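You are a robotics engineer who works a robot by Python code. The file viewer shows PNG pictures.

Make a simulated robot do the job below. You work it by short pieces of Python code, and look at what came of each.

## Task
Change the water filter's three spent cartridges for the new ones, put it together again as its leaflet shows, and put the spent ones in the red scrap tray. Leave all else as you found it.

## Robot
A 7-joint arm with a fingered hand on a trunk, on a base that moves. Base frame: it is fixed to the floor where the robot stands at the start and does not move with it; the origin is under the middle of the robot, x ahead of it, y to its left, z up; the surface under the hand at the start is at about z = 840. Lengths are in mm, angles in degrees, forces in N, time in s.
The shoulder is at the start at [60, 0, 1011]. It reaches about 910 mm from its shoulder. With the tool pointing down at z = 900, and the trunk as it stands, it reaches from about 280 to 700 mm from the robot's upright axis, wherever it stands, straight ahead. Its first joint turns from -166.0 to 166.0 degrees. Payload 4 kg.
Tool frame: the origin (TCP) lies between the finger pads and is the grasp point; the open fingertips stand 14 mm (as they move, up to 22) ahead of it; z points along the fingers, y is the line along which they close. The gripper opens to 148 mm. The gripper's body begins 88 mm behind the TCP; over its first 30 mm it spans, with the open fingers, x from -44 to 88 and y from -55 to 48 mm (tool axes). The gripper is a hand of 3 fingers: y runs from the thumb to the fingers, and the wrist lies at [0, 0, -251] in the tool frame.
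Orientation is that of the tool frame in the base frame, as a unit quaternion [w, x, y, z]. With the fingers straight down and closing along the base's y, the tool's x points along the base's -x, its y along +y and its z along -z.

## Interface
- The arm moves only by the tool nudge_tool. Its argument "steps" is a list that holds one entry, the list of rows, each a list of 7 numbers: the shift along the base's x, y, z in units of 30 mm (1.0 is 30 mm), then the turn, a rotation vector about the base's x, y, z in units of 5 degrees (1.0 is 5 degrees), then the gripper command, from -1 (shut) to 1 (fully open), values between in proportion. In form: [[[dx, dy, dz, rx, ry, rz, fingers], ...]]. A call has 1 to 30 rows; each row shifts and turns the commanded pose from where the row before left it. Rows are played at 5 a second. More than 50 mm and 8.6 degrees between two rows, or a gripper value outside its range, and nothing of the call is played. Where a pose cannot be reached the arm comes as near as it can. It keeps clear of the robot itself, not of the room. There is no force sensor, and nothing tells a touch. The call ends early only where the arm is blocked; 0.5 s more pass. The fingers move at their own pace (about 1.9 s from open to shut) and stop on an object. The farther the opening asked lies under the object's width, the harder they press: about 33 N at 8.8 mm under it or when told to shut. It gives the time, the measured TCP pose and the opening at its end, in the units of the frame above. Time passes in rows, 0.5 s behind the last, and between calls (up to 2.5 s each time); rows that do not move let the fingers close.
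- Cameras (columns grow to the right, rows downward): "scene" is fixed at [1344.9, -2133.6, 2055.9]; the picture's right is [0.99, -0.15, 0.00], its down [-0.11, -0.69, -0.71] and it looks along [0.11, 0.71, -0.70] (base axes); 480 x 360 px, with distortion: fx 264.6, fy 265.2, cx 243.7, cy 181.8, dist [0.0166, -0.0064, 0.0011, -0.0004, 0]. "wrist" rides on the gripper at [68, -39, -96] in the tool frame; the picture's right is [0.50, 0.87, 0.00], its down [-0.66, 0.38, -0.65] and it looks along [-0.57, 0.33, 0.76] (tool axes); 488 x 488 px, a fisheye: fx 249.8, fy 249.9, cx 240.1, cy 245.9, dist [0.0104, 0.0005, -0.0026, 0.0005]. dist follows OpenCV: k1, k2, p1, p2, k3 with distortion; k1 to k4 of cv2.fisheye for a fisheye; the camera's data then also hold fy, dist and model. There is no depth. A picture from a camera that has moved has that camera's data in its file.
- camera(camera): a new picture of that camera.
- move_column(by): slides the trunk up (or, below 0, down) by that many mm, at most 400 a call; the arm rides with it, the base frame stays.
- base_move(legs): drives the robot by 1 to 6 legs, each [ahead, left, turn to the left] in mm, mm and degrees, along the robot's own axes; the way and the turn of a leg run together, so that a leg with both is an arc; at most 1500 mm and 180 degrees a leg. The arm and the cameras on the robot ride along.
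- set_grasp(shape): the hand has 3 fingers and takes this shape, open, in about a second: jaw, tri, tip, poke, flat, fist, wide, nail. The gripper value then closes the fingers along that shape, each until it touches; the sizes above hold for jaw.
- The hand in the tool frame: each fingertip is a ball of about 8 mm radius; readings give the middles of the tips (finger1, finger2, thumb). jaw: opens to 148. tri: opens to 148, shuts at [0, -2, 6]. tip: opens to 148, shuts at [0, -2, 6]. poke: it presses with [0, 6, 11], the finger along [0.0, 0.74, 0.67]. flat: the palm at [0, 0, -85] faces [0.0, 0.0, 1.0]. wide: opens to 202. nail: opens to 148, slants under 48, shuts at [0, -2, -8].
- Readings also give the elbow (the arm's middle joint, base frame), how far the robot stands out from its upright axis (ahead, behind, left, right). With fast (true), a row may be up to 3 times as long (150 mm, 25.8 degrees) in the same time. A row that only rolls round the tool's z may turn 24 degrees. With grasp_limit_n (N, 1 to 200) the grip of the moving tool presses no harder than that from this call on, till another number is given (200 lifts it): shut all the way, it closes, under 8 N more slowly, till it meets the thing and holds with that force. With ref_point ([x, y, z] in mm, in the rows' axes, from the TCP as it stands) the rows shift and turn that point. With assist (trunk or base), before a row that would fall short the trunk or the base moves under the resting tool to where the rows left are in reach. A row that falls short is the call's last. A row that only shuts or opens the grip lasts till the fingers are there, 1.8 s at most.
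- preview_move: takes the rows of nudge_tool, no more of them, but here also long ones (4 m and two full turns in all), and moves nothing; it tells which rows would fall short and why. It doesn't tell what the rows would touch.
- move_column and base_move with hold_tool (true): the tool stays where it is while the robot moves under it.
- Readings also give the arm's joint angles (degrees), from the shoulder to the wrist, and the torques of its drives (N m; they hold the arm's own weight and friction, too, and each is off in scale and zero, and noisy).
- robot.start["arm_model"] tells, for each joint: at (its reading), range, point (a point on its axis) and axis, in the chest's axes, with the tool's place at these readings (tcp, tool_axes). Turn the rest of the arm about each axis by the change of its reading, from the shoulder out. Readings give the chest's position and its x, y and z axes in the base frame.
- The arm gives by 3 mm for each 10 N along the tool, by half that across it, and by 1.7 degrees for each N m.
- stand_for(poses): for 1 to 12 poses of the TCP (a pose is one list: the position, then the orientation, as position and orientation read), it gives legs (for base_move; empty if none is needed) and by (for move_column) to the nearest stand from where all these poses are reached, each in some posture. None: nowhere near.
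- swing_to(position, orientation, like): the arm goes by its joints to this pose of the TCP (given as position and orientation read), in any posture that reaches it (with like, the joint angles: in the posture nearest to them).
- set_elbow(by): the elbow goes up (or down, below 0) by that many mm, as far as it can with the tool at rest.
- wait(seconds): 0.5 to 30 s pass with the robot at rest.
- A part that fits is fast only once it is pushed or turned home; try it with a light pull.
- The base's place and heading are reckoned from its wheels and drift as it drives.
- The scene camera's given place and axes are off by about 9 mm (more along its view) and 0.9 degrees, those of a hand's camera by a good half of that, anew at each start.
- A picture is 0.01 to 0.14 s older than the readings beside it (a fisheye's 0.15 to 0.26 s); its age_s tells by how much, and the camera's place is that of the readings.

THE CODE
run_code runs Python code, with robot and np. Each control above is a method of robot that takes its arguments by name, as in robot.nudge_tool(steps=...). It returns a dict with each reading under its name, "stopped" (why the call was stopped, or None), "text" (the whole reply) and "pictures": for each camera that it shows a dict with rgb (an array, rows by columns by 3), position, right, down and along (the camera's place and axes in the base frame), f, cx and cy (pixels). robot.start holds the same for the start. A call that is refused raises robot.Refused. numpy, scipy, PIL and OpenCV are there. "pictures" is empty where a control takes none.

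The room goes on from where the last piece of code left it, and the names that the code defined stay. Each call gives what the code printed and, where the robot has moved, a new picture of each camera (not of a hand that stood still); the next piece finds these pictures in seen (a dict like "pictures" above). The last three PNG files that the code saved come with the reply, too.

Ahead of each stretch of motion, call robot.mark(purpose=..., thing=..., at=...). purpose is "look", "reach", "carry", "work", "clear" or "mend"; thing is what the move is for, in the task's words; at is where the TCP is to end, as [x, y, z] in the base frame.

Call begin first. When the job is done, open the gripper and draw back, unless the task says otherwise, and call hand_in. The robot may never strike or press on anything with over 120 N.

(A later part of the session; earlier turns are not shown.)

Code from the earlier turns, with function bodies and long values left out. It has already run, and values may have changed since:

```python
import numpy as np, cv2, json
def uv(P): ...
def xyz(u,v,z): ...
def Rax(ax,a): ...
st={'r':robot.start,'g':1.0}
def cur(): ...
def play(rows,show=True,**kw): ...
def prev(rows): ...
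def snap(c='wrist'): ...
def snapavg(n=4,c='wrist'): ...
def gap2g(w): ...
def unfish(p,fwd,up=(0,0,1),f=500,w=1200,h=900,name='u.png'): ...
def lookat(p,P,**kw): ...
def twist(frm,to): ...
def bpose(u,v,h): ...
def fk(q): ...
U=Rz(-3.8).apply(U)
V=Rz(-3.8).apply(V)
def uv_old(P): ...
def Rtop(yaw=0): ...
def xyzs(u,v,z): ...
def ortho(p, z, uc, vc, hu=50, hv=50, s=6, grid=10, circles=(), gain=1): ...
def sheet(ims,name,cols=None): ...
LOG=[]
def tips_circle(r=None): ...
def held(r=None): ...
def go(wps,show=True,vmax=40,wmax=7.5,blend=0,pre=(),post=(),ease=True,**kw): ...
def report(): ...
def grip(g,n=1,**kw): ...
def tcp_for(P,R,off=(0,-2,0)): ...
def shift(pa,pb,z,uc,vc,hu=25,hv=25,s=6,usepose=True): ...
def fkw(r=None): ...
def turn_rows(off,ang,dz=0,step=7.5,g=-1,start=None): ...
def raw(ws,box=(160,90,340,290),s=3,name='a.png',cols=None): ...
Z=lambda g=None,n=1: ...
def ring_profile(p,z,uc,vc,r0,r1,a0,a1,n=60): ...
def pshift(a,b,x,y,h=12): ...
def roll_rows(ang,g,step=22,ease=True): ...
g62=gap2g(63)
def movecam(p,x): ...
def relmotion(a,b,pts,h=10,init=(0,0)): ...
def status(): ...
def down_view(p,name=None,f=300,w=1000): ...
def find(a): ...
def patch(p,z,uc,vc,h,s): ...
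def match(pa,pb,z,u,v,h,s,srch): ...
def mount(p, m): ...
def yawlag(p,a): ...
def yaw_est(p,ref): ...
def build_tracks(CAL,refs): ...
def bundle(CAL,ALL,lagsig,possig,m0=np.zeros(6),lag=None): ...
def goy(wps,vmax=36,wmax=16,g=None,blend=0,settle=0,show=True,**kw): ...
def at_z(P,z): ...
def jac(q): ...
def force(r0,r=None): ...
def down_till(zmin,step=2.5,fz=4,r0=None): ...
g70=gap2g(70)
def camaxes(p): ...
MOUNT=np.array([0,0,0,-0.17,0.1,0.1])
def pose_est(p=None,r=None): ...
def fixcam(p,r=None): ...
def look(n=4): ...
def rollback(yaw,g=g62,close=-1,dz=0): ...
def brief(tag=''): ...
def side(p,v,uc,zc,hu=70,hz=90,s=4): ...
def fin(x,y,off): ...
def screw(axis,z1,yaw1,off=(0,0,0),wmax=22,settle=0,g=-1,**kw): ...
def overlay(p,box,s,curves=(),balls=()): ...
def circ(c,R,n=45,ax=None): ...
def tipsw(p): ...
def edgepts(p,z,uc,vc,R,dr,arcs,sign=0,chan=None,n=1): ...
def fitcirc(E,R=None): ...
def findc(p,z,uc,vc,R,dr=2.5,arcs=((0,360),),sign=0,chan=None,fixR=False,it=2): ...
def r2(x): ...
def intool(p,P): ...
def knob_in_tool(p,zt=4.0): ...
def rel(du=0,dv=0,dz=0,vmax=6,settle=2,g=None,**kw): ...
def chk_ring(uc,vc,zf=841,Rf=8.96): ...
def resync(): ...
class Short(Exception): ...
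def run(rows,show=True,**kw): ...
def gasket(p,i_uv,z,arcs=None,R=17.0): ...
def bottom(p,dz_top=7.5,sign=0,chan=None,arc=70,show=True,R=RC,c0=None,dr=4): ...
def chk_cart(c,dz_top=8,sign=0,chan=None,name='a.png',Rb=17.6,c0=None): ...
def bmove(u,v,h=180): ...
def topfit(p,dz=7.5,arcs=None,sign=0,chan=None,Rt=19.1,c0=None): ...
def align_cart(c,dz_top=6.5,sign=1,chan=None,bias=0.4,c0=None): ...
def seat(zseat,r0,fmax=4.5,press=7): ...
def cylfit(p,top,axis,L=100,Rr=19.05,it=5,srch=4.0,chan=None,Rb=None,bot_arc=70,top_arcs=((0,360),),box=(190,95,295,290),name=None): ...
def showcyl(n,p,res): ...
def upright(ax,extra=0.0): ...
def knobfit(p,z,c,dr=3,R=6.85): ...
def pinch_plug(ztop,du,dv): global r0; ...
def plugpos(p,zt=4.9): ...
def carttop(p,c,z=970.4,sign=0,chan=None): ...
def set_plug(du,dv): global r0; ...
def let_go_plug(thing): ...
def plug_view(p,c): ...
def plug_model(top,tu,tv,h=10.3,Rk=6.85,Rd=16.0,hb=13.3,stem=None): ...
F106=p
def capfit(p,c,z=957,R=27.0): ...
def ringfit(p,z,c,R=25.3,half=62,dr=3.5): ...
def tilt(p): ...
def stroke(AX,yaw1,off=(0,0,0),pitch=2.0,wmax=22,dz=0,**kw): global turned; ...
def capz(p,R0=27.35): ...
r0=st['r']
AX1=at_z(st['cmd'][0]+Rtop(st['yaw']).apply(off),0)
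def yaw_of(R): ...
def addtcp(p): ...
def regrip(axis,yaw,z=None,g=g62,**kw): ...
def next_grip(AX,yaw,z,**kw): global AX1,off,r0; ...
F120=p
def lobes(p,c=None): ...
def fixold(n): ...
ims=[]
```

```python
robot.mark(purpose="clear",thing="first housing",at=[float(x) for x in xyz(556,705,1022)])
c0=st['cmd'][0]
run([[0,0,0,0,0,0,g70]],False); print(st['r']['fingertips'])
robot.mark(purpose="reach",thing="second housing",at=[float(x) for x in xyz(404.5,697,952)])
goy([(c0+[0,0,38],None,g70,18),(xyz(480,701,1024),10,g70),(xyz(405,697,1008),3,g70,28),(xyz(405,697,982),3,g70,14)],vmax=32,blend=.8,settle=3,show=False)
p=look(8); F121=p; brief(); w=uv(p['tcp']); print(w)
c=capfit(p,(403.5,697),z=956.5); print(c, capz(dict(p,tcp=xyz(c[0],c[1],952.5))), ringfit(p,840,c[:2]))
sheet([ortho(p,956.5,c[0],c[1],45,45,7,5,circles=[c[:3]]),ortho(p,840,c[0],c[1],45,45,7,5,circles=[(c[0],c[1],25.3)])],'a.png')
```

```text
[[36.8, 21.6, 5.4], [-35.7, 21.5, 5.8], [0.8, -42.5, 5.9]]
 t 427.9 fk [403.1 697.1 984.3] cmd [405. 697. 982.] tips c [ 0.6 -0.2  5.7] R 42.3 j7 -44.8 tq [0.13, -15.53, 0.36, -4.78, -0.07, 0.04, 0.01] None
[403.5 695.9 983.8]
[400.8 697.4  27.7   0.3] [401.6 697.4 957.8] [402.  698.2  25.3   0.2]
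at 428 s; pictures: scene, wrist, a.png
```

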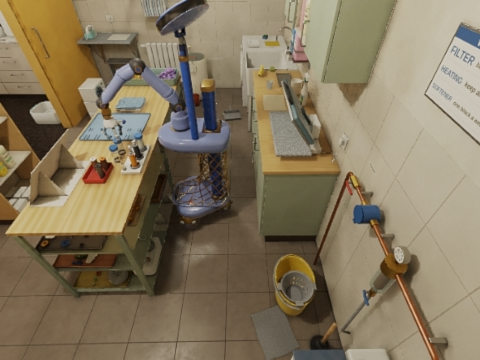

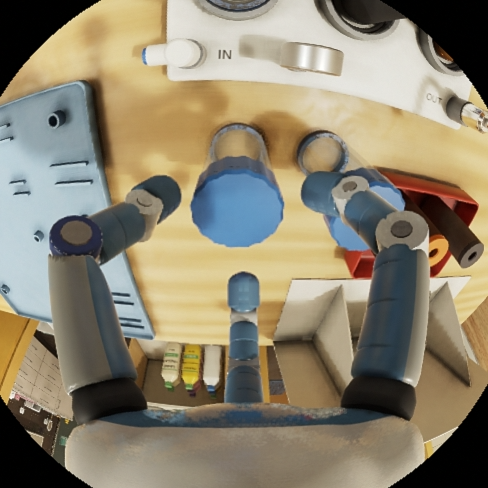

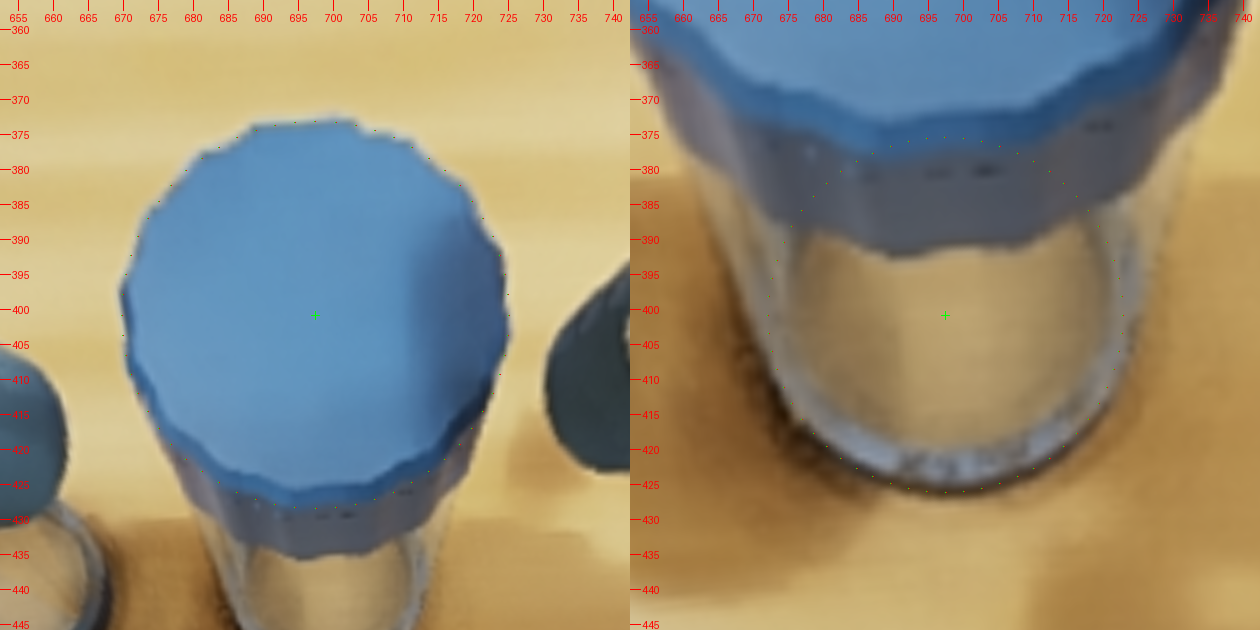

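```python
def take_housing(du,dv,dz,thing,dest):
    global r0,FG,FL
    c0=st['cmd'][0]
    goy([(c0+du*U+dv*V+[0,0,-13],None,g70,10),(c0+du*U+dv*V+[0,0,dz],None,g62,10)],settle=1,show=False); r0=st['r']; brief()
    p=look(6); w=uv(p['tcp']); c=capz(p); print(w,c)
    if np.linalg.norm(c[:2]-w[:2])>2.5: return None
    grip(-1,2,grasp_limit_n=25,show=False); brief('grip'); print(st['r']['fingertips'])
    p=look(6); FG=p; w=uv(p['tcp']); print('gripped',w,capz(p),ringfit(p,840,w[:2]))
    robot.mark(purpose="carry",thing=thing,at=[float(x) for x in dest])
    c0=st['cmd'][0]
    goy([(c0+[0,0,10],None,-1,6),(c0+[0,0,45],None,-1,18)],settle=2,show=False); brief(); print(st['r']['fingertips'])
    p=look(6); FL=p; w=uv(p['tcp']); dz=w[2]-uv(FG['tcp'])[2]
    c=capz(p); g_=ringfit(p,840+dz,w[:2]); print('lifted',w,c,g_,tilt(p),lobes(p)[2])
    sheet([ortho(p,c[2],w[0],w[1],45,45,7,5,circles=[(c[0],c[1],27.35)]),ortho(p,840+dz,w[0],w[1],45,45,7,5,circles=[g_[:3]])],'a.png'); return p
F122=take_housing(-1.9,1.3,-31.3,"second housing",xyz(554.5,609.5,992))
```

```text
t 429.5 fk [401.8 698.2 953.3] cmd [403.1 698.3 950.7] tips c [-0.4 -0.3  5.9] R 39.8 j7 -45.0 tq [-0.1, -15.47, 0.36, -4.66, -0.05, -0.01, 0.01] None
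[402.  697.2 952.7] [402.  696.9 957.7]
grip t 430.9 fk [402.  698.3 952.5] cmd [403.1 698.3 950.7] tips c [0.7 0.5 5.1] R 33.1 j7 -45.0 tq [0.2, -16.22, 0.34, -4.98, -0.05, 0.03, 0.03] None
[[29.3, 17.2, 5.5], [-28.5, 16.2, 4.6], [-0.5, -32.6, 5.3]]
gripped [402.1 697.2 952.2] [401.6 695.5 958.2] [402.8 696.8  25.3   0.2]
 t 432.4 fk [401.3 697.8 997.7] cmd [403.1 698.3 995.7] tips c [0.7 0.5 5.1] R 33.1 j7 -44.9 tq [0.32, -15.36, 0.33, -5.49, -0.05, 0.08, -0.01] None
[[29.3, 17.2, 5.5], [-28.5, 16.2, 4.6], [-0.5, -32.6, 5.3]]
lifted [402.2 696.7 997.1] [ 401.7  694.9 1003.1] [402.9 696.   25.3   0.3] [-0.1 -0.1] (16, 0.41, 15.7)
at 432 s; pictures: scene, wrist, a.png
```

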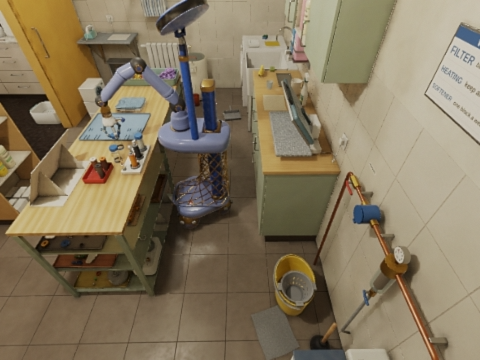

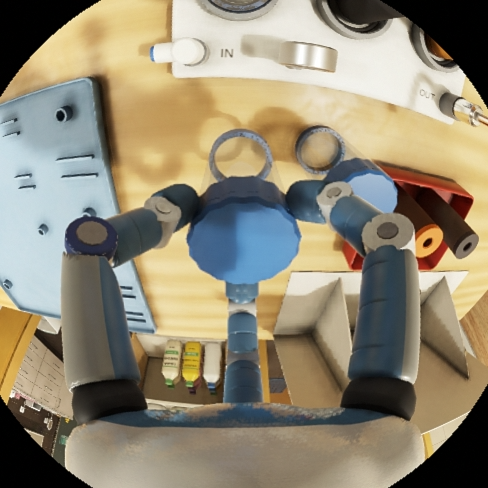

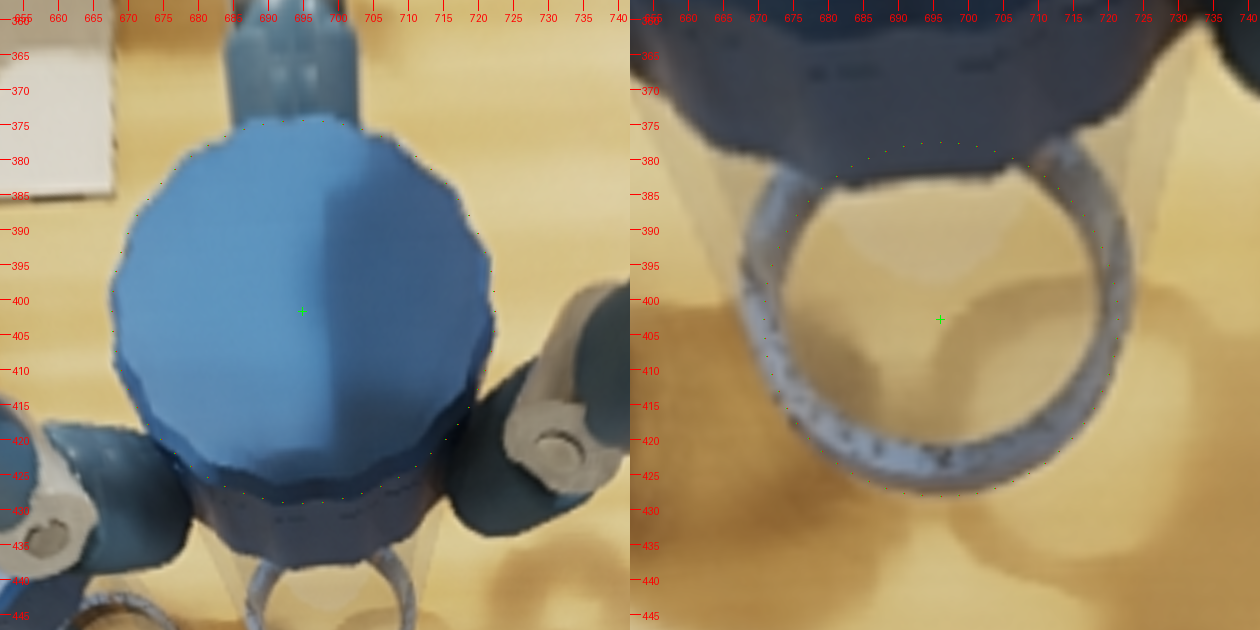

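```python
wps=[(xyz(411,693,1075),45,-1),(xyz(478,653,1124),105,-1),(xyz(556.5,610.3,1120),160,-1,28),(xyz(556.5,610.3,1092),165,-1,10)]
goy(wps,vmax=34,blend=1.0,preview=True,wmax=18)
goy(wps,vmax=34,blend=1.0,settle=3,show=False,wmax=18); brief(); print(st['r']['fingertips'],st['r']['joint angles'])
def over_view(c):
    p=look(8); w=uv(p['tcp']); dz=w[2]-uv(FG['tcp'])[2]
    cc=capz(p); g_=ringfit(p,840+dz,w[:2]); k=knobfit(p,983.7,c); print('tcp',w,'cap',cc,'ring',g_,'knob',k,'tilt',tilt(p))
    sheet([ortho(p,840+dz,w[0],w[1],40,40,8,5,circles=[g_[:3]]),ortho(p,973.4,w[0],w[1],40,40,8,5,circles=[(k[0],k[1],15.5)]),ortho(p,877,w[0],w[1],40,40,8,5,circles=[(c[0],c[1],31)])],'a.png'); return p
F123=over_view((554,609.5))
```

```text
13 rows: every row is in reach
fingertips at the last pose, as now bent (base frame): [[924.0, -578.0, 1088.0], [954.0, -626.0, 1088.0], [899.0, -629.0, 1088.0]]
 t 436.1 fk [ 553.9  609.8 1093.3] cmd [ 556.5  610.3 1092. ] tips c [0.7 0.5 5.1] R 33.1 j7 -170.8 tq [0.03, -6.54, 2.27, -5.83, -0.05, -0.04, 0.0] None
[[29.3, 17.2, 5.5], [-28.5, 16.2, 4.6], [-0.5, -32.6, 5.3]] [25.7, 14.1, 73.2, 116.4, -15.7, 60.3, -170.8]
tcp [ 555.2  609.  1092.2] cap [ 558.2  609.6 1096.4] ring [557.4 608.1  25.3   0.3] knob [555.2 609.5   6.8   0.2] tilt [-0.1  0. ]
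at 436 s; pictures: scene, wrist, a.png
```

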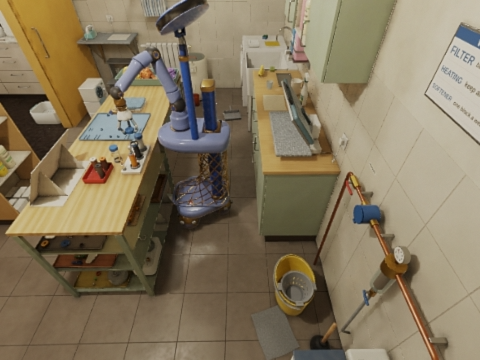

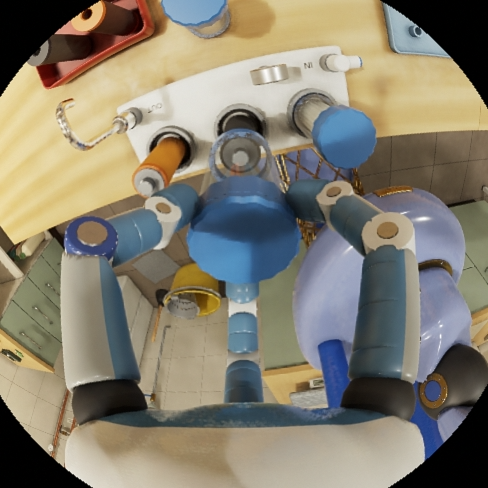

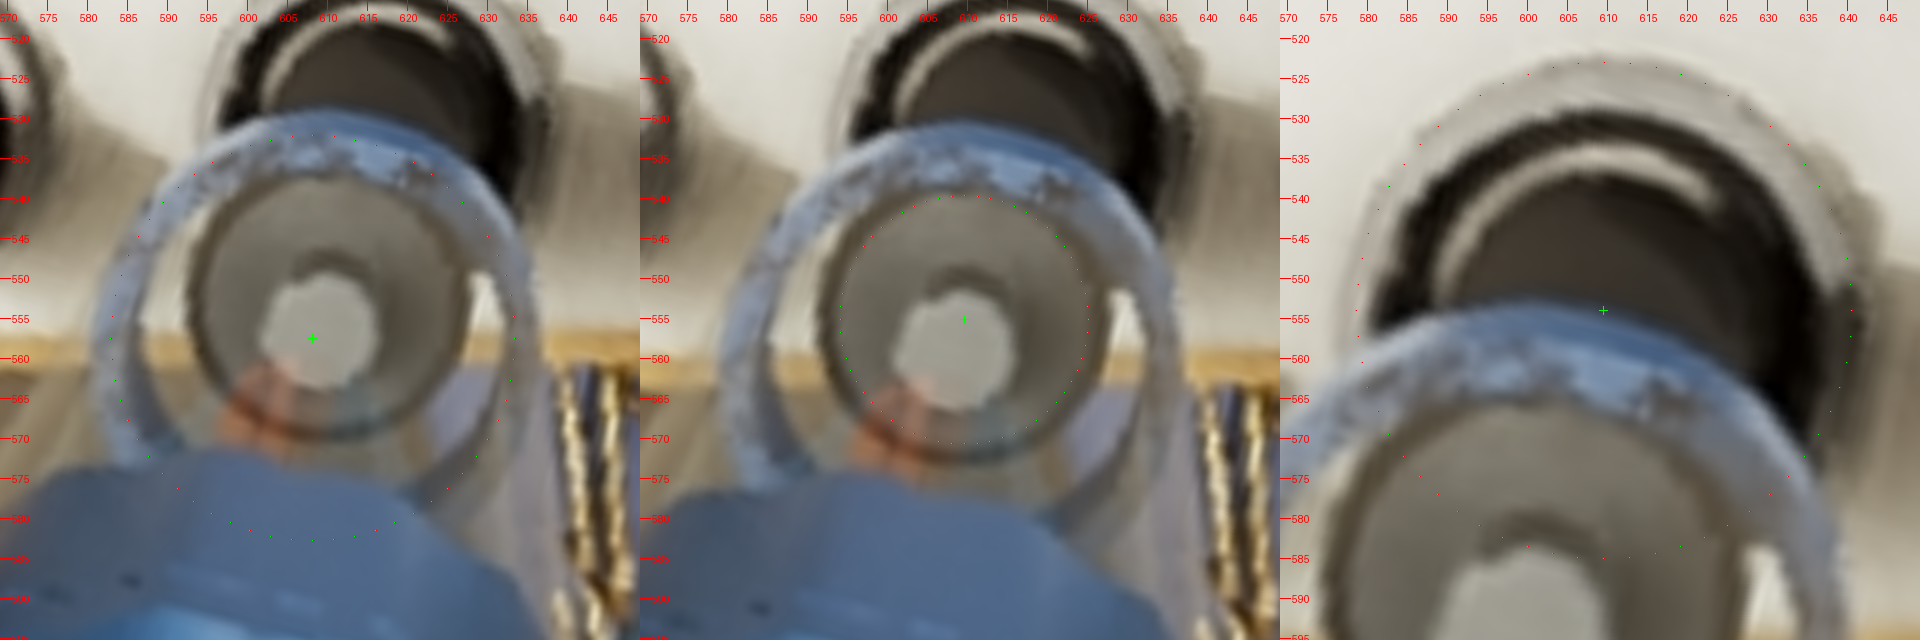

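```python
def lower_housing(du,dv,du2,dv2,c):
    global r0
    c0=st['cmd'][0]
    goy([(c0+du*U+dv*V+[0,0,-4],None,-1,5),(c0+du*U+dv*V+[0,0,-7],None,-1,5)],settle=0,show=False); r0=st['r']; brief()
    rel(0,0,-11,vmax=5,settle=0); F=force(r0)[0]; brief(); print(F)
    if F[2]<3.5:
        rel(du2,dv2,-72,vmax=14,settle=2); brief(); print(force(r0))
    p=look(8); w=uv(p['tcp']); dz=w[2]-uv(FG['tcp'])[2]; print(w,capz(p),tilt(p))
    sheet([ortho(p,840+dz,w[0],w[1],40,40,8,5,circles=[(c[0],c[1],25.3)]),ortho(p,877,w[0],w[1],40,40,8,5,circles=[(c[0],c[1],31)])],'a.png'); return p
F124=lower_housing(0.5,-0.2,-1.5,0,(553.5,609.5))
```

```text
t 437.1 fk [ 554.2  609.2 1086.7] cmd [ 557.   610.1 1085. ] tips c [0.7 0.5 5.1] R 33.1 j7 -166.2 tq [0.34, -6.75, 2.97, -5.38, -0.02, 0.01, -0.02] None
 t 438.4 fk [ 555.   608.8 1075.8] cmd [ 557.   610.1 1074. ] tips c [0.7 0.5 5.1] R 33.1 j7 -159.0 tq [0.47, -7.58, 3.8, -5.65, -0.08, 0.01, 0.01] None
[-1.7 -0.9 -2.8]
 t 440.2 fk [ 553.5  609.6 1004.1] cmd [ 555.5  610.1 1002. ] tips c [0.7 0.5 5.2] R 33.1 j7 -151.8 tq [0.68, -10.14, 4.41, -4.35, -0.03, -0.07, 0.02] None
(array([-6.8, -5.2, -6.9]), array([ 1.2, -1.7,  0. ]))
[ 554.3  608.7 1003.7] [ 554.7  610.3 1009.9] [-0.1  0.1]
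at 440 s; pictures: scene, wrist, a.png
```

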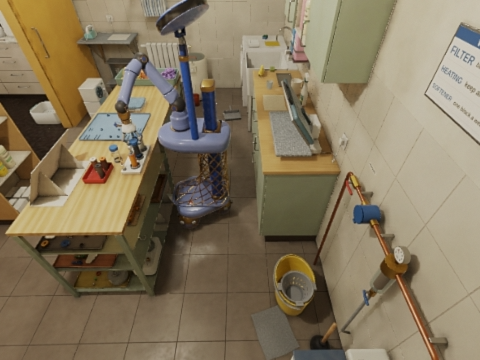

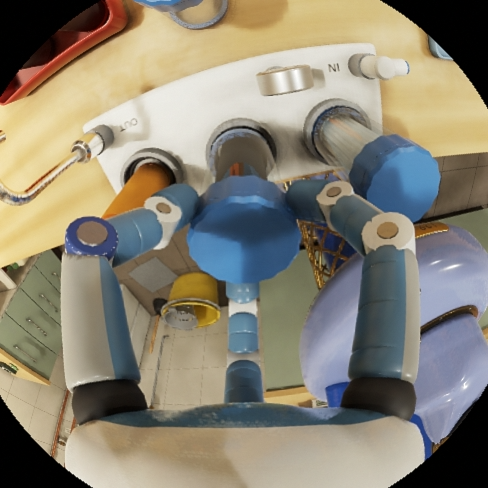

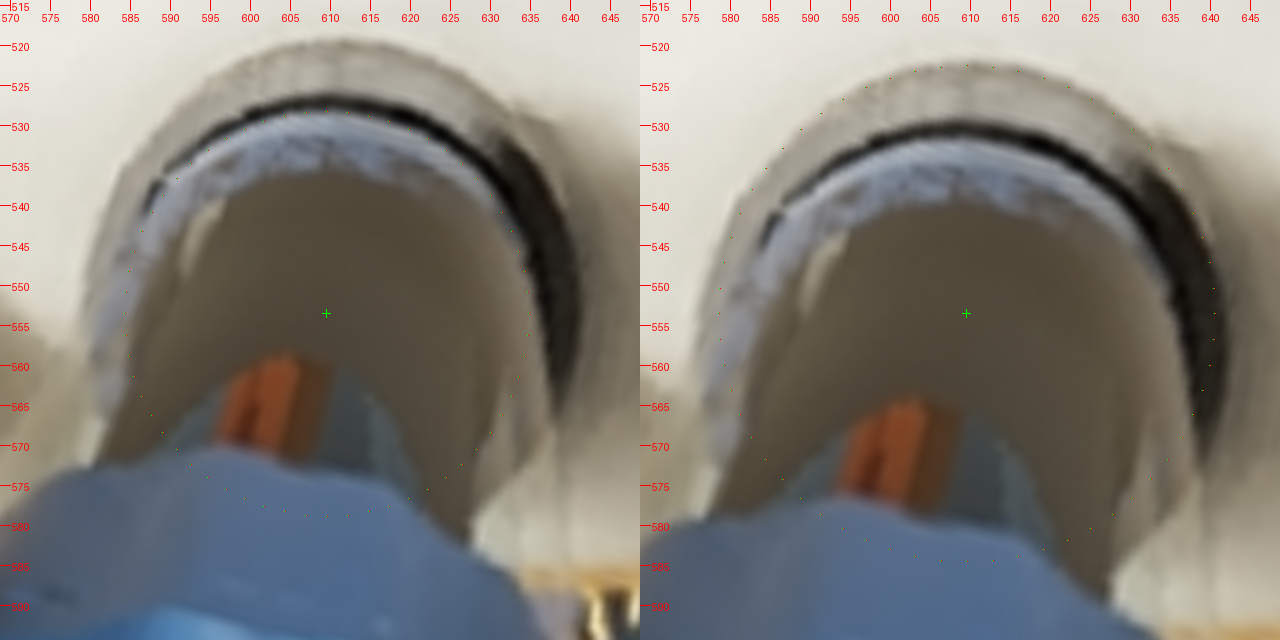

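```python
r0=st['r']
rel(0,0,-8,vmax=5,settle=0); print(force(r0)[0]); brief()
hit=down_till(986,2,3.5,r0); print(hit); brief(); print(st['r']['fingertips'],st['r']['joint angles'],st['r']["joints allow a turn about the tool's z of"])
p=look(8); F125=p; print(uv(p['tcp']),capz(p),lobes(p)[2])
for y in (-200,-205,-210): goy([(st['cmd'][0],y,-1)],wmax=22,preview=True)
```

```text
[ 0.1  0.1 -0.2]
 t 441.2 fk [554.2 610.7 995.8] cmd [555.5 610.1 994. ] tips c [0.7 0.5 5.2] R 33.1 j7 -150.9 tq [0.66, -10.13, 4.49, -4.4, -0.08, -0.02, 0.0] None
  cmd 992.0 fk [553.6 609.6 994.4] F [0.2 0.5 0. ] M [-0.22, 0.06, -0.02]
  cmd 990.0 fk [553.7 610.  992.2] F [0.6 0.2 1.1] M [-0.14, 0.07, -0.03]
  cmd 988.0 fk [553.9 609.6 990.7] F [2.4 0.9 3.8] M [-0.7, 0.16, 0.05]
True
 t 442.5 fk [553.9 609.6 990.7] cmd [555.5 610.1 988. ] tips c [0.6 0.6 5.2] R 33.2 j7 -150.2 tq [0.59, -9.77, 2.95, -4.32, -0.41, 0.32, 0.07] None
[[29.3, 17.2, 5.5], [-28.5, 16.6, 4.7], [-0.5, -32.6, 5.3]] [16.6, 31.6, 67.7, 124.3, -39.4, 49.9, -150.2] [360.0, -40.0]
[555.2 609.1 990.1] [555.6 610.9 996.6] (16, 0.34, 20.0)
18 rows: every row is in reach
fingertips at the last pose, as now bent (base frame): [[926.0, -578.0, 984.0], [952.0, -628.0, 984.0], [897.0, -627.0, 984.0]]
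18 rows: every row is in reach
fingertips at the last pose, as now bent (base frame): [[929.0, -578.0, 984.0], [951.0, -631.0, 984.0], [896.0, -624.0, 984.0]]
19 rows: every row is in reach
fingertips at the last pose, as now bent (base frame): [[932.0, -578.0, 984.0], [949.0, -633.0, 984.0], [894.0, -622.0, 984.0]]
at 443 s; pictures: scene, wrist
```

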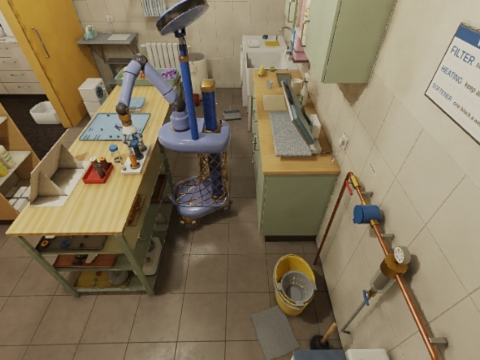

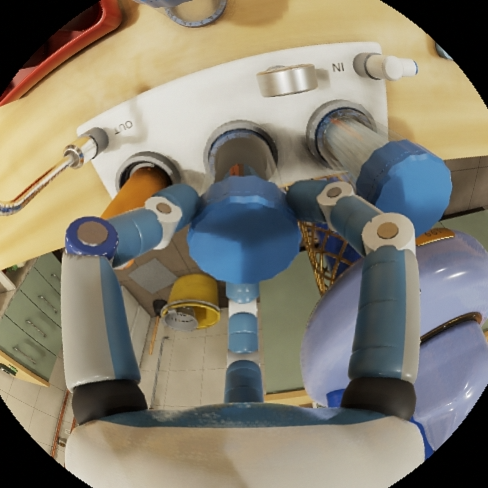

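```python
robot.mark(purpose="work",thing="second housing",at=[float(x) for x in xyz(554,609.5,985)])
AX=xyz(554.8,610.4,0); turned=0; off=(0.6,1.0,0)
t=stroke(AX,100,off=off,wmax=18,dz=-0.4)
if t<0.18: t=stroke(AX,-205,off=off,settle=1)
p=look(6); F126=p; print(capz(p),uv(p['tcp']),lobes(p)[2],st['r']['joint angles'])
if t<0.18:
    F127=next_grip(xyz(555.2,610.5,0),165,988.0)
    t=stroke(AX1,-205,off=off,dz=-1.0,settle=1)
    p=look(6); F128=p; print(capz(p),uv(p['tcp']),lobes(p)[2],st['r']['joint angles'])
```

```text
turned 65 yaw 100 fk [553.  610.3 990. ] cmdz 987.2 j7 -97.0 tq7 0.07 F [5.  0.7 3.2] [[29.3, 17.2, 5.5], [-28.7, 16.9, 4.8], [-0.3, -30.7, 5.3]]
turned 370 yaw -205 fk [552.9 609.1 988.4] cmdz 985.5 j7 173.8 tq7 0.03 F [ 5.4 -6.8 -0.9] [[28.7, 17.9, 4.9], [-28.7, 16.9, 4.8], [-0.3, -30.7, 5.3]]
[555.9 609.3 994.1] [554.2 607.7 987.8] (16, 0.37, 9.6) [-62.5, 17.2, -25.7, 124.2, 11.0, 40.6, 173.8]
regrip: cap [556.9 609.8 993.1] tcp [553.7 609.7 989.5] [[28.4, 16.1, 5.2], [-30.3, 17.5, 6.0], [0.3, -32.9, 4.6]] j7 -166.9 0.02
turned 740 yaw -205 fk [552.4 611.4 987.5] cmdz 984.9 j7 172.0 tq7 0.02 F [-1.4 -0.4  1.1] [[28.3, 14.8, 5.6], [-28.8, 17.4, 4.0], [0.3, -32.9, 4.6]]
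[556.4 609.6 992.3] [553.3 610.  987.2] (16, 0.24, 21.1) [-65.4, 17.9, -29.3, 124.2, 13.0, 41.0, 172.0]
at 458 s; pictures: scene, wrist
```

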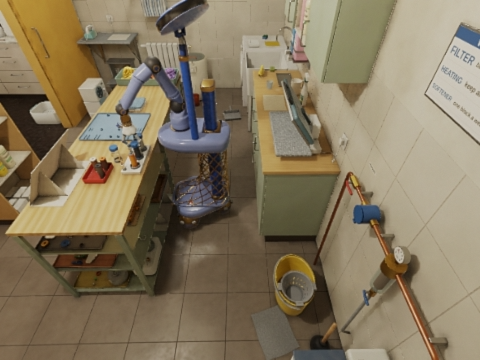

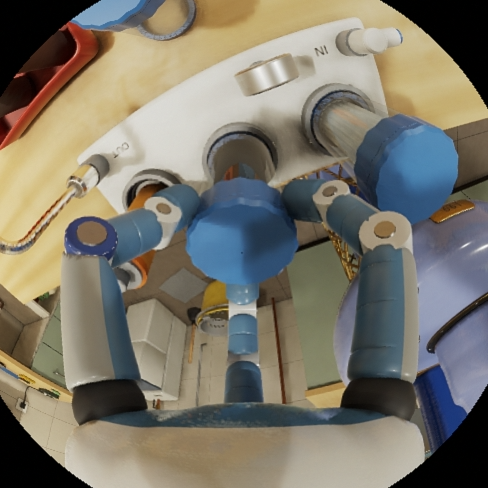

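```python
F129=next_grip(xyz(555.8,610.3,0),165,985.5,grasp_limit_n=10); print(lobes(F129)[2])
t=stroke(AX1,165-342,off=off,dz=-1.2)
while t<0.36 and st['yaw']>-204:
    t=stroke(AX1,max(-205,st['yaw']-8),off=off)
p=look(8); F130=p; print(capz(p),uv(p['tcp']),lobes(p)[2],st['r']['joint angles'])
sheet([ortho(f,868,545,640,85,190,3.5,10) for f in (F125,F130)],'a.png',1)
```

```text
regrip: cap [555.8 610.7 992.2] tcp [555.1 610.  986. ] [[28.6, 16.9, 6.3], [-29.3, 16.7, 6.5], [-0.1, -33.0, 5.9]] j7 -168.1 0.03
(16, 0.32, 22.2)
turned 1082 yaw -177 fk [554.8 609.6 984. ] cmdz 982.4 j7 145.9 tq7 0.26 F [ 0.2 -2.9  1.9] [[31.2, 14.6, 4.3], [-26.6, 20.1, 5.3], [-0.1, -33.0, 5.9]]
turned 1090 yaw -185 fk [554.7 609.3 984.5] cmdz 982.4 j7 152.8 tq7 0.38 F [-0.1 -2.3 -0.4] [[31.2, 14.6, 4.3], [-29.1, 18.8, 5.0], [-0.1, -33.0, 5.9]]
[556.4 610.4 990.6] [555.4 609.  984. ] (16, 0.33, 18.8) [-61.9, 17.5, -25.0, 124.7, 11.4, 39.9, 152.8]
at 469 s; pictures: scene, wrist, a.png
```

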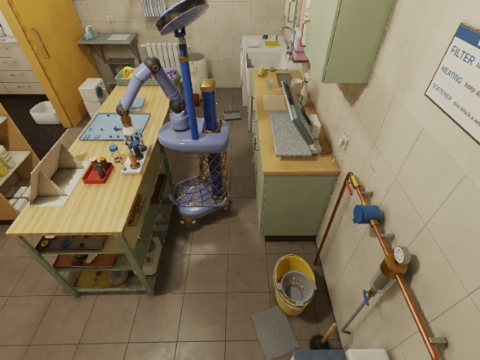

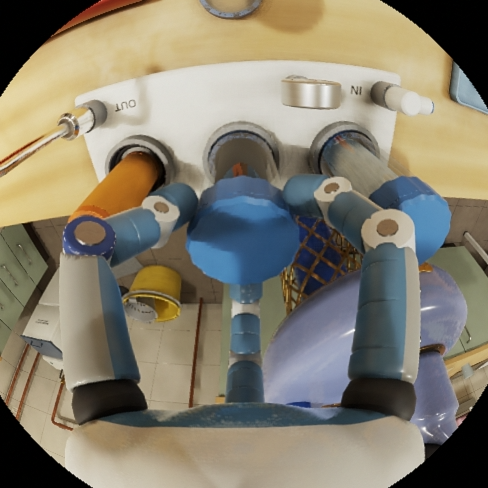

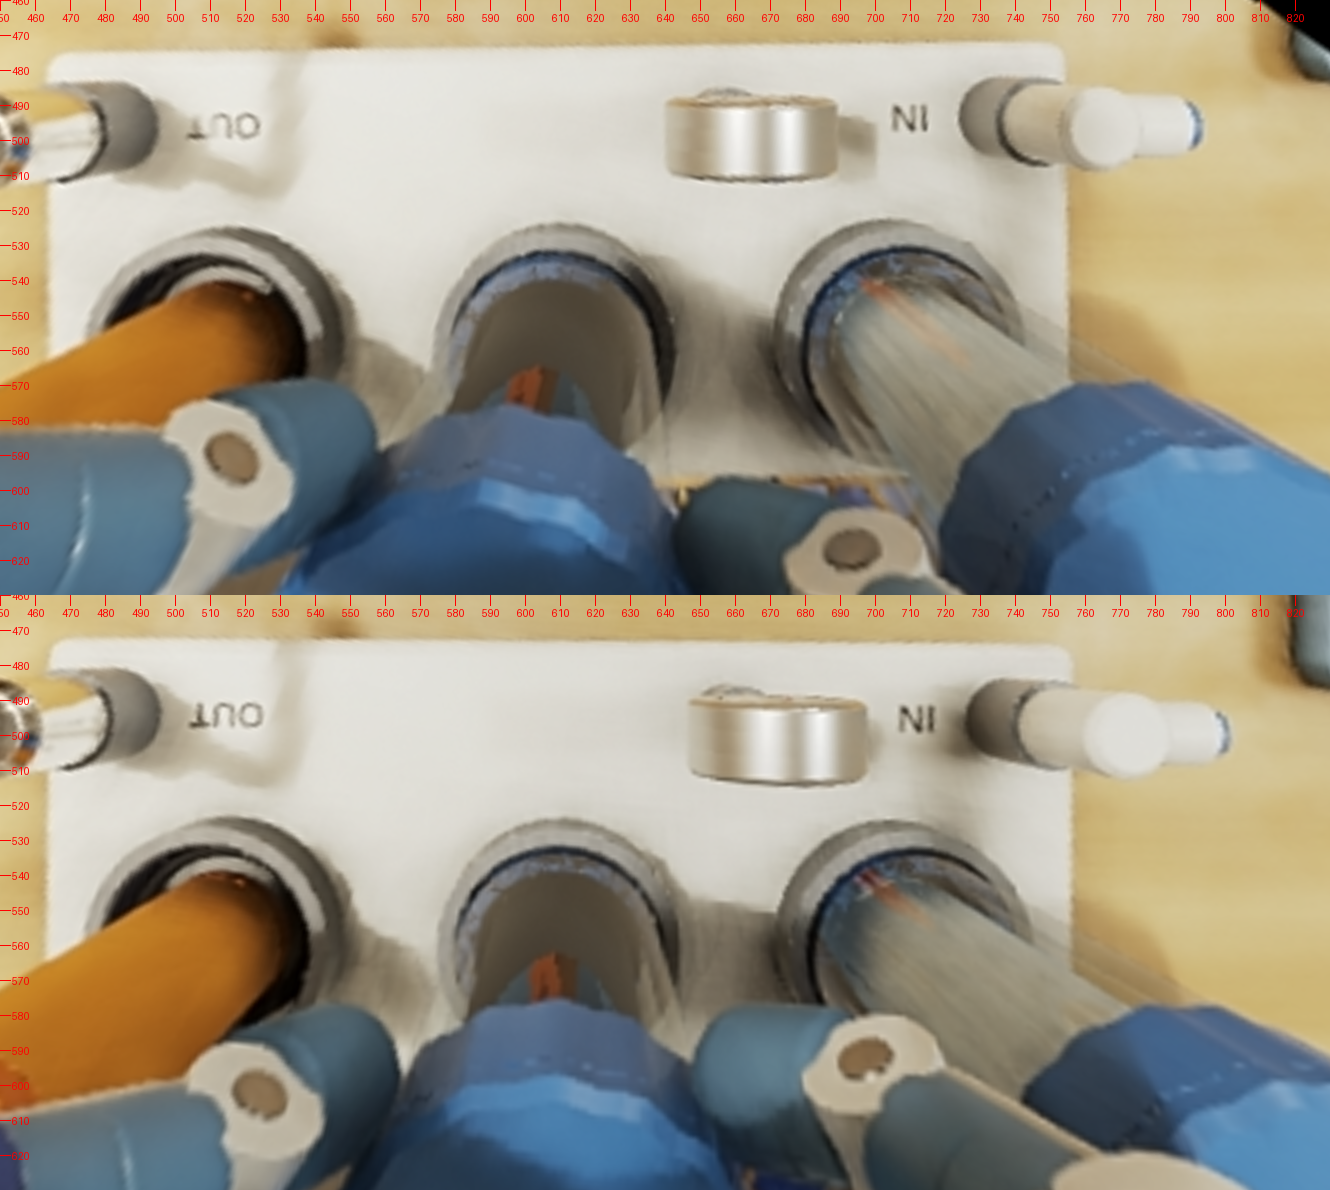

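```python
q=fixold('W31'); c=capfit(q,(555,610),z=990); print(c, lobes(q,np.array([c[0],c[1],990])))
ims=[ortho(q,990,c[0]-5,c[1],38,38,8,5,gain=1.5)]; c2=capz(F130); ims.append(ortho(F130,c2[2],c2[0]-5,c2[1],38,38,8,5,gain=1.5)); sheet(ims,'a.png')
c=capfit(q,(556,515),z=990); print('H3',c, lobes(q,np.array([c[0],c[1],990])))
```

```text
[555.6 609.4  26.5   0.3] [(14, 0.06, 15.1), (15, 0.2, 14.6), (16, 0.37, 12.3), (18, 0.22, 11.1)]
H3 [557.8 514.4  26.4   0.6] [(14, 0.17, 17.2), (15, 0.02, 3.9), (16, 0.22, 20.0), (18, 0.11, 10.3)]
at 469 s; pictures: a.png
```

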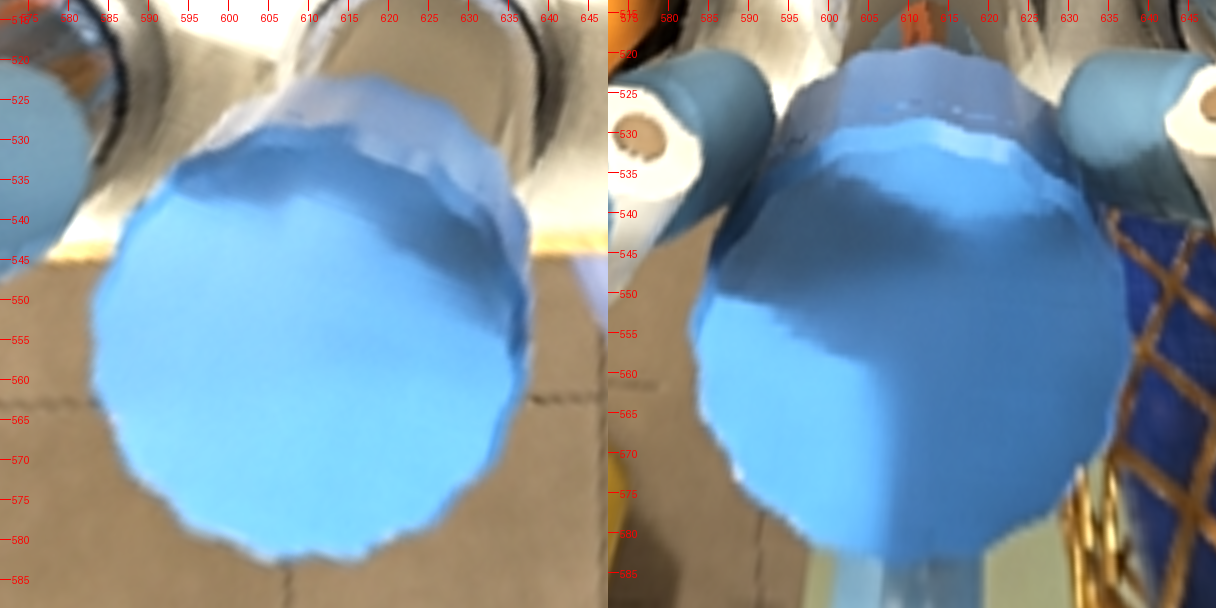

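```python
t=stroke(AX1,st['yaw']-11,off=off,dz=-0.5)
p=look(8); F131=p; print(capz(p),uv(p['tcp']),lobes(p)[2],st['r']['joint angles'])
sheet([ortho(f,868,545,660,85,190,3.5,10) for f in (F130,F131)],'a.png',1)
```

```text
turned 1101 yaw -196 fk [553.4 610.  984.4] cmdz 981.8 j7 162.6 tq7 0.54 F [-2.8 -3.1 -1.7] [[30.0, 15.4, 4.5], [-28.4, 18.0, 5.4], [-0.1, -33.0, 5.9]]
[556.2 609.5 990.4] [554.5 609.1 983.6] (16, 0.39, 8.7) [-63.7, 17.8, -27.2, 124.7, 12.4, 39.9, 162.6]
at 469 s; pictures: scene, wrist, a.png
```

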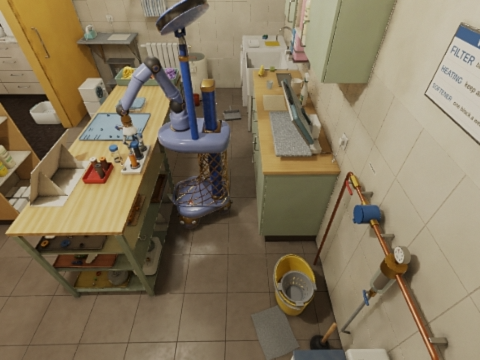

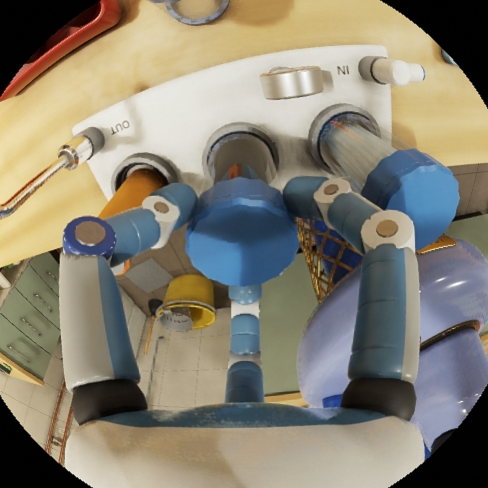

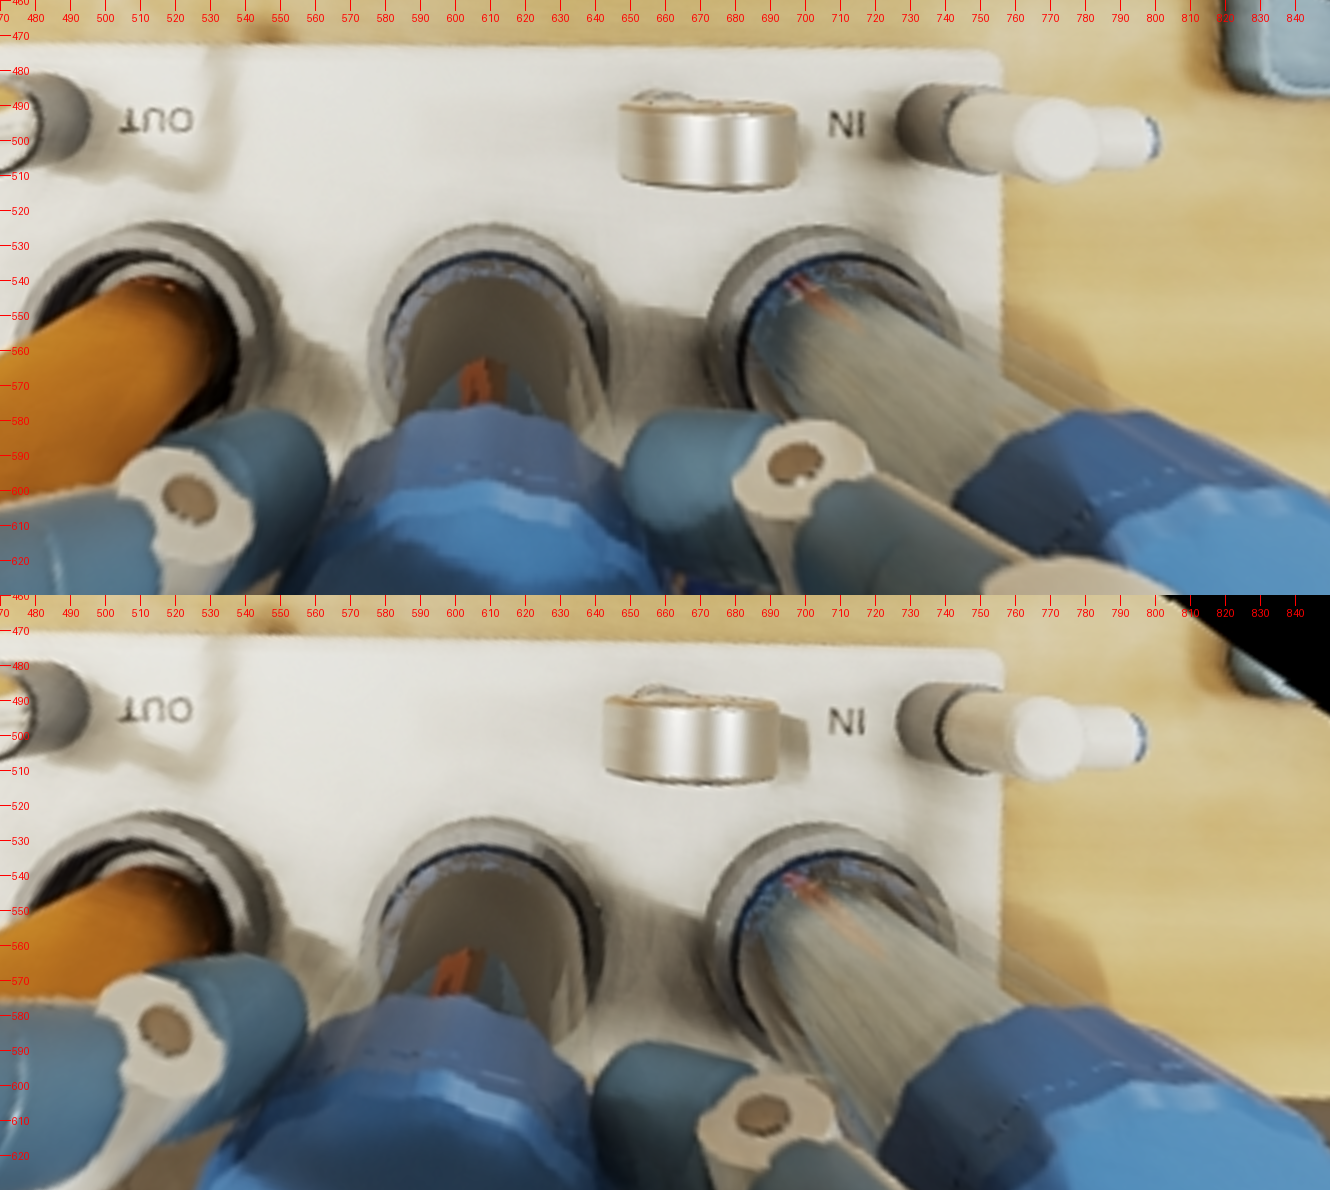

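```python
robot.mark(purpose="clear",thing="second housing",at=[float(x) for x in xyz(555,610,1022)])
c0=st['cmd'][0]
run([[0,0,0,0,0,0,g70]],False); print(st['r']['fingertips'])
robot.mark(purpose="reach",thing="third housing",at=[float(x) for x in xyz(404,610,952)])
goy([(c0+[0,0,38],st['yaw']+4,g70,18),(xyz(480,610,1026),-85,g70),(xyz(404.5,611,1008),15,g70,28),(xyz(404.5,611,982),29,g70,14)],vmax=32,wmax=22,blend=.8,settle=3,show=False)
p=look(8); F132=p; brief(); w=uv(p['tcp']); print(w,st['r']['joint angles'])
c=capfit(p,(403,610),z=957); cz=capz(dict(p,tcp=xyz(c[0],c[1],952.5))); print(c, cz, ringfit(p,840,c[:2]),lobes(p,cz)[2])
sheet([ortho(p,957,c[0],c[1],45,45,7,5,circles=[c[:3]]),ortho(p,840,c[0],c[1],45,45,7,5,circles=[(c[0],c[1],25.3)])],'a.png')
```

```text
[[37.1, 21.3, 4.6], [-35.8, 22.1, 5.8], [0.2, -43.7, 5.2]]
 t 474.3 fk [402.5 610.8 983. ] cmd [404.5 611.  982. ] tips c [-0.  -0.6  5.2] R 43.1 j7 -55.1 tq [0.05, -16.83, 1.1, -4.96, 0.0, 0.0, 0.07] None
[403.3 609.2 982.2] [-19.2, 33.8, 12.1, 96.0, -8.4, 51.2, -55.1]
[401.7 610.4  26.8   0.3] [400.7 609.8 955.2] [403.4 611.3  25.3   0.2] (16, 0.37, 11.2)
at 474 s; pictures: scene, wrist, a.png
```

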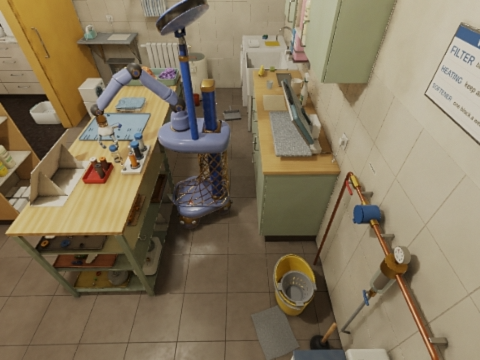

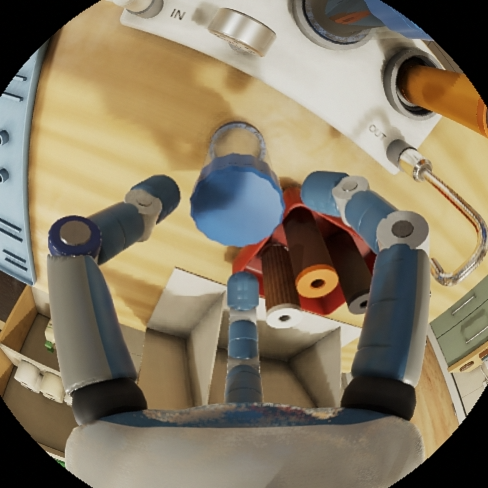

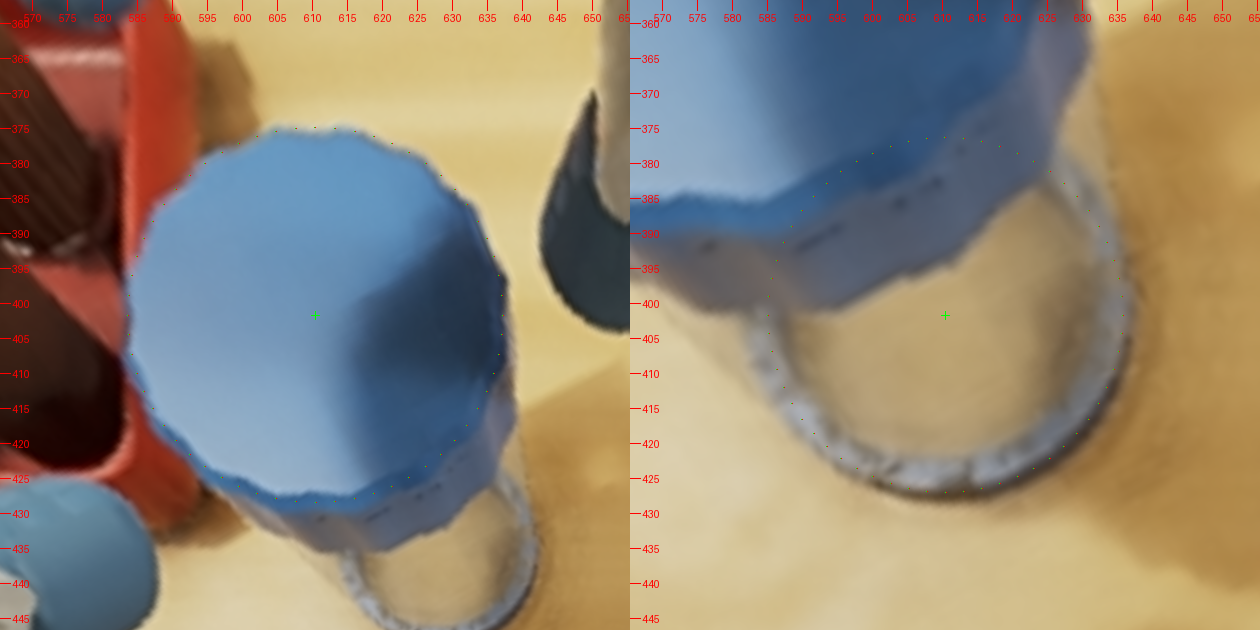

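```python
F133=take_housing(-1.0,1.2,-29.8,"third housing",xyz(555,514.5,992))
```

```text
t 475.7 fk [401.9 611.9 953. ] cmd [403.5 612.2 952.2] tips c [ 0.5 -0.1  6.3] R 38.2 j7 -54.7 tq [-0.09, -17.28, 1.35, -4.62, -0.06, -0.02, 0.02] None
[402.4 611.3 952.3] [403.5 610.6 957.7]
grip t 477.1 fk [401.8 611.9 953. ] cmd [403.5 612.2 952.2] tips c [ 0.6 -0.9  4.9] R 32.8 j7 -54.6 tq [0.23, -17.41, 1.43, -5.11, -0.07, 0.04, 0.02] None
[[27.7, 17.6, 5.0], [-27.4, 16.2, 4.7], [0.4, -33.7, 5.1]]
gripped [402.3 611.3 952.1] [402.1 610.2 957.9] [403.4 610.9  25.3   0.3]
 t 478.6 fk [402.  611.6 997.6] cmd [403.5 612.2 997.2] tips c [ 0.6 -0.9  4.9] R 32.8 j7 -55.3 tq [0.11, -16.19, 1.26, -5.77, -0.08, 0.07, -0.01] None
[[27.7, 17.6, 5.0], [-27.4, 16.2, 4.7], [0.4, -33.7, 5.1]]
lifted [402.4 610.3 997.4] [ 402.4  609.5 1003.3] [403.4 610.   25.3   0.2] [ 0.1 -0.1] (16, 0.44, 11.1)
at 479 s; pictures: scene, wrist, a.png
```

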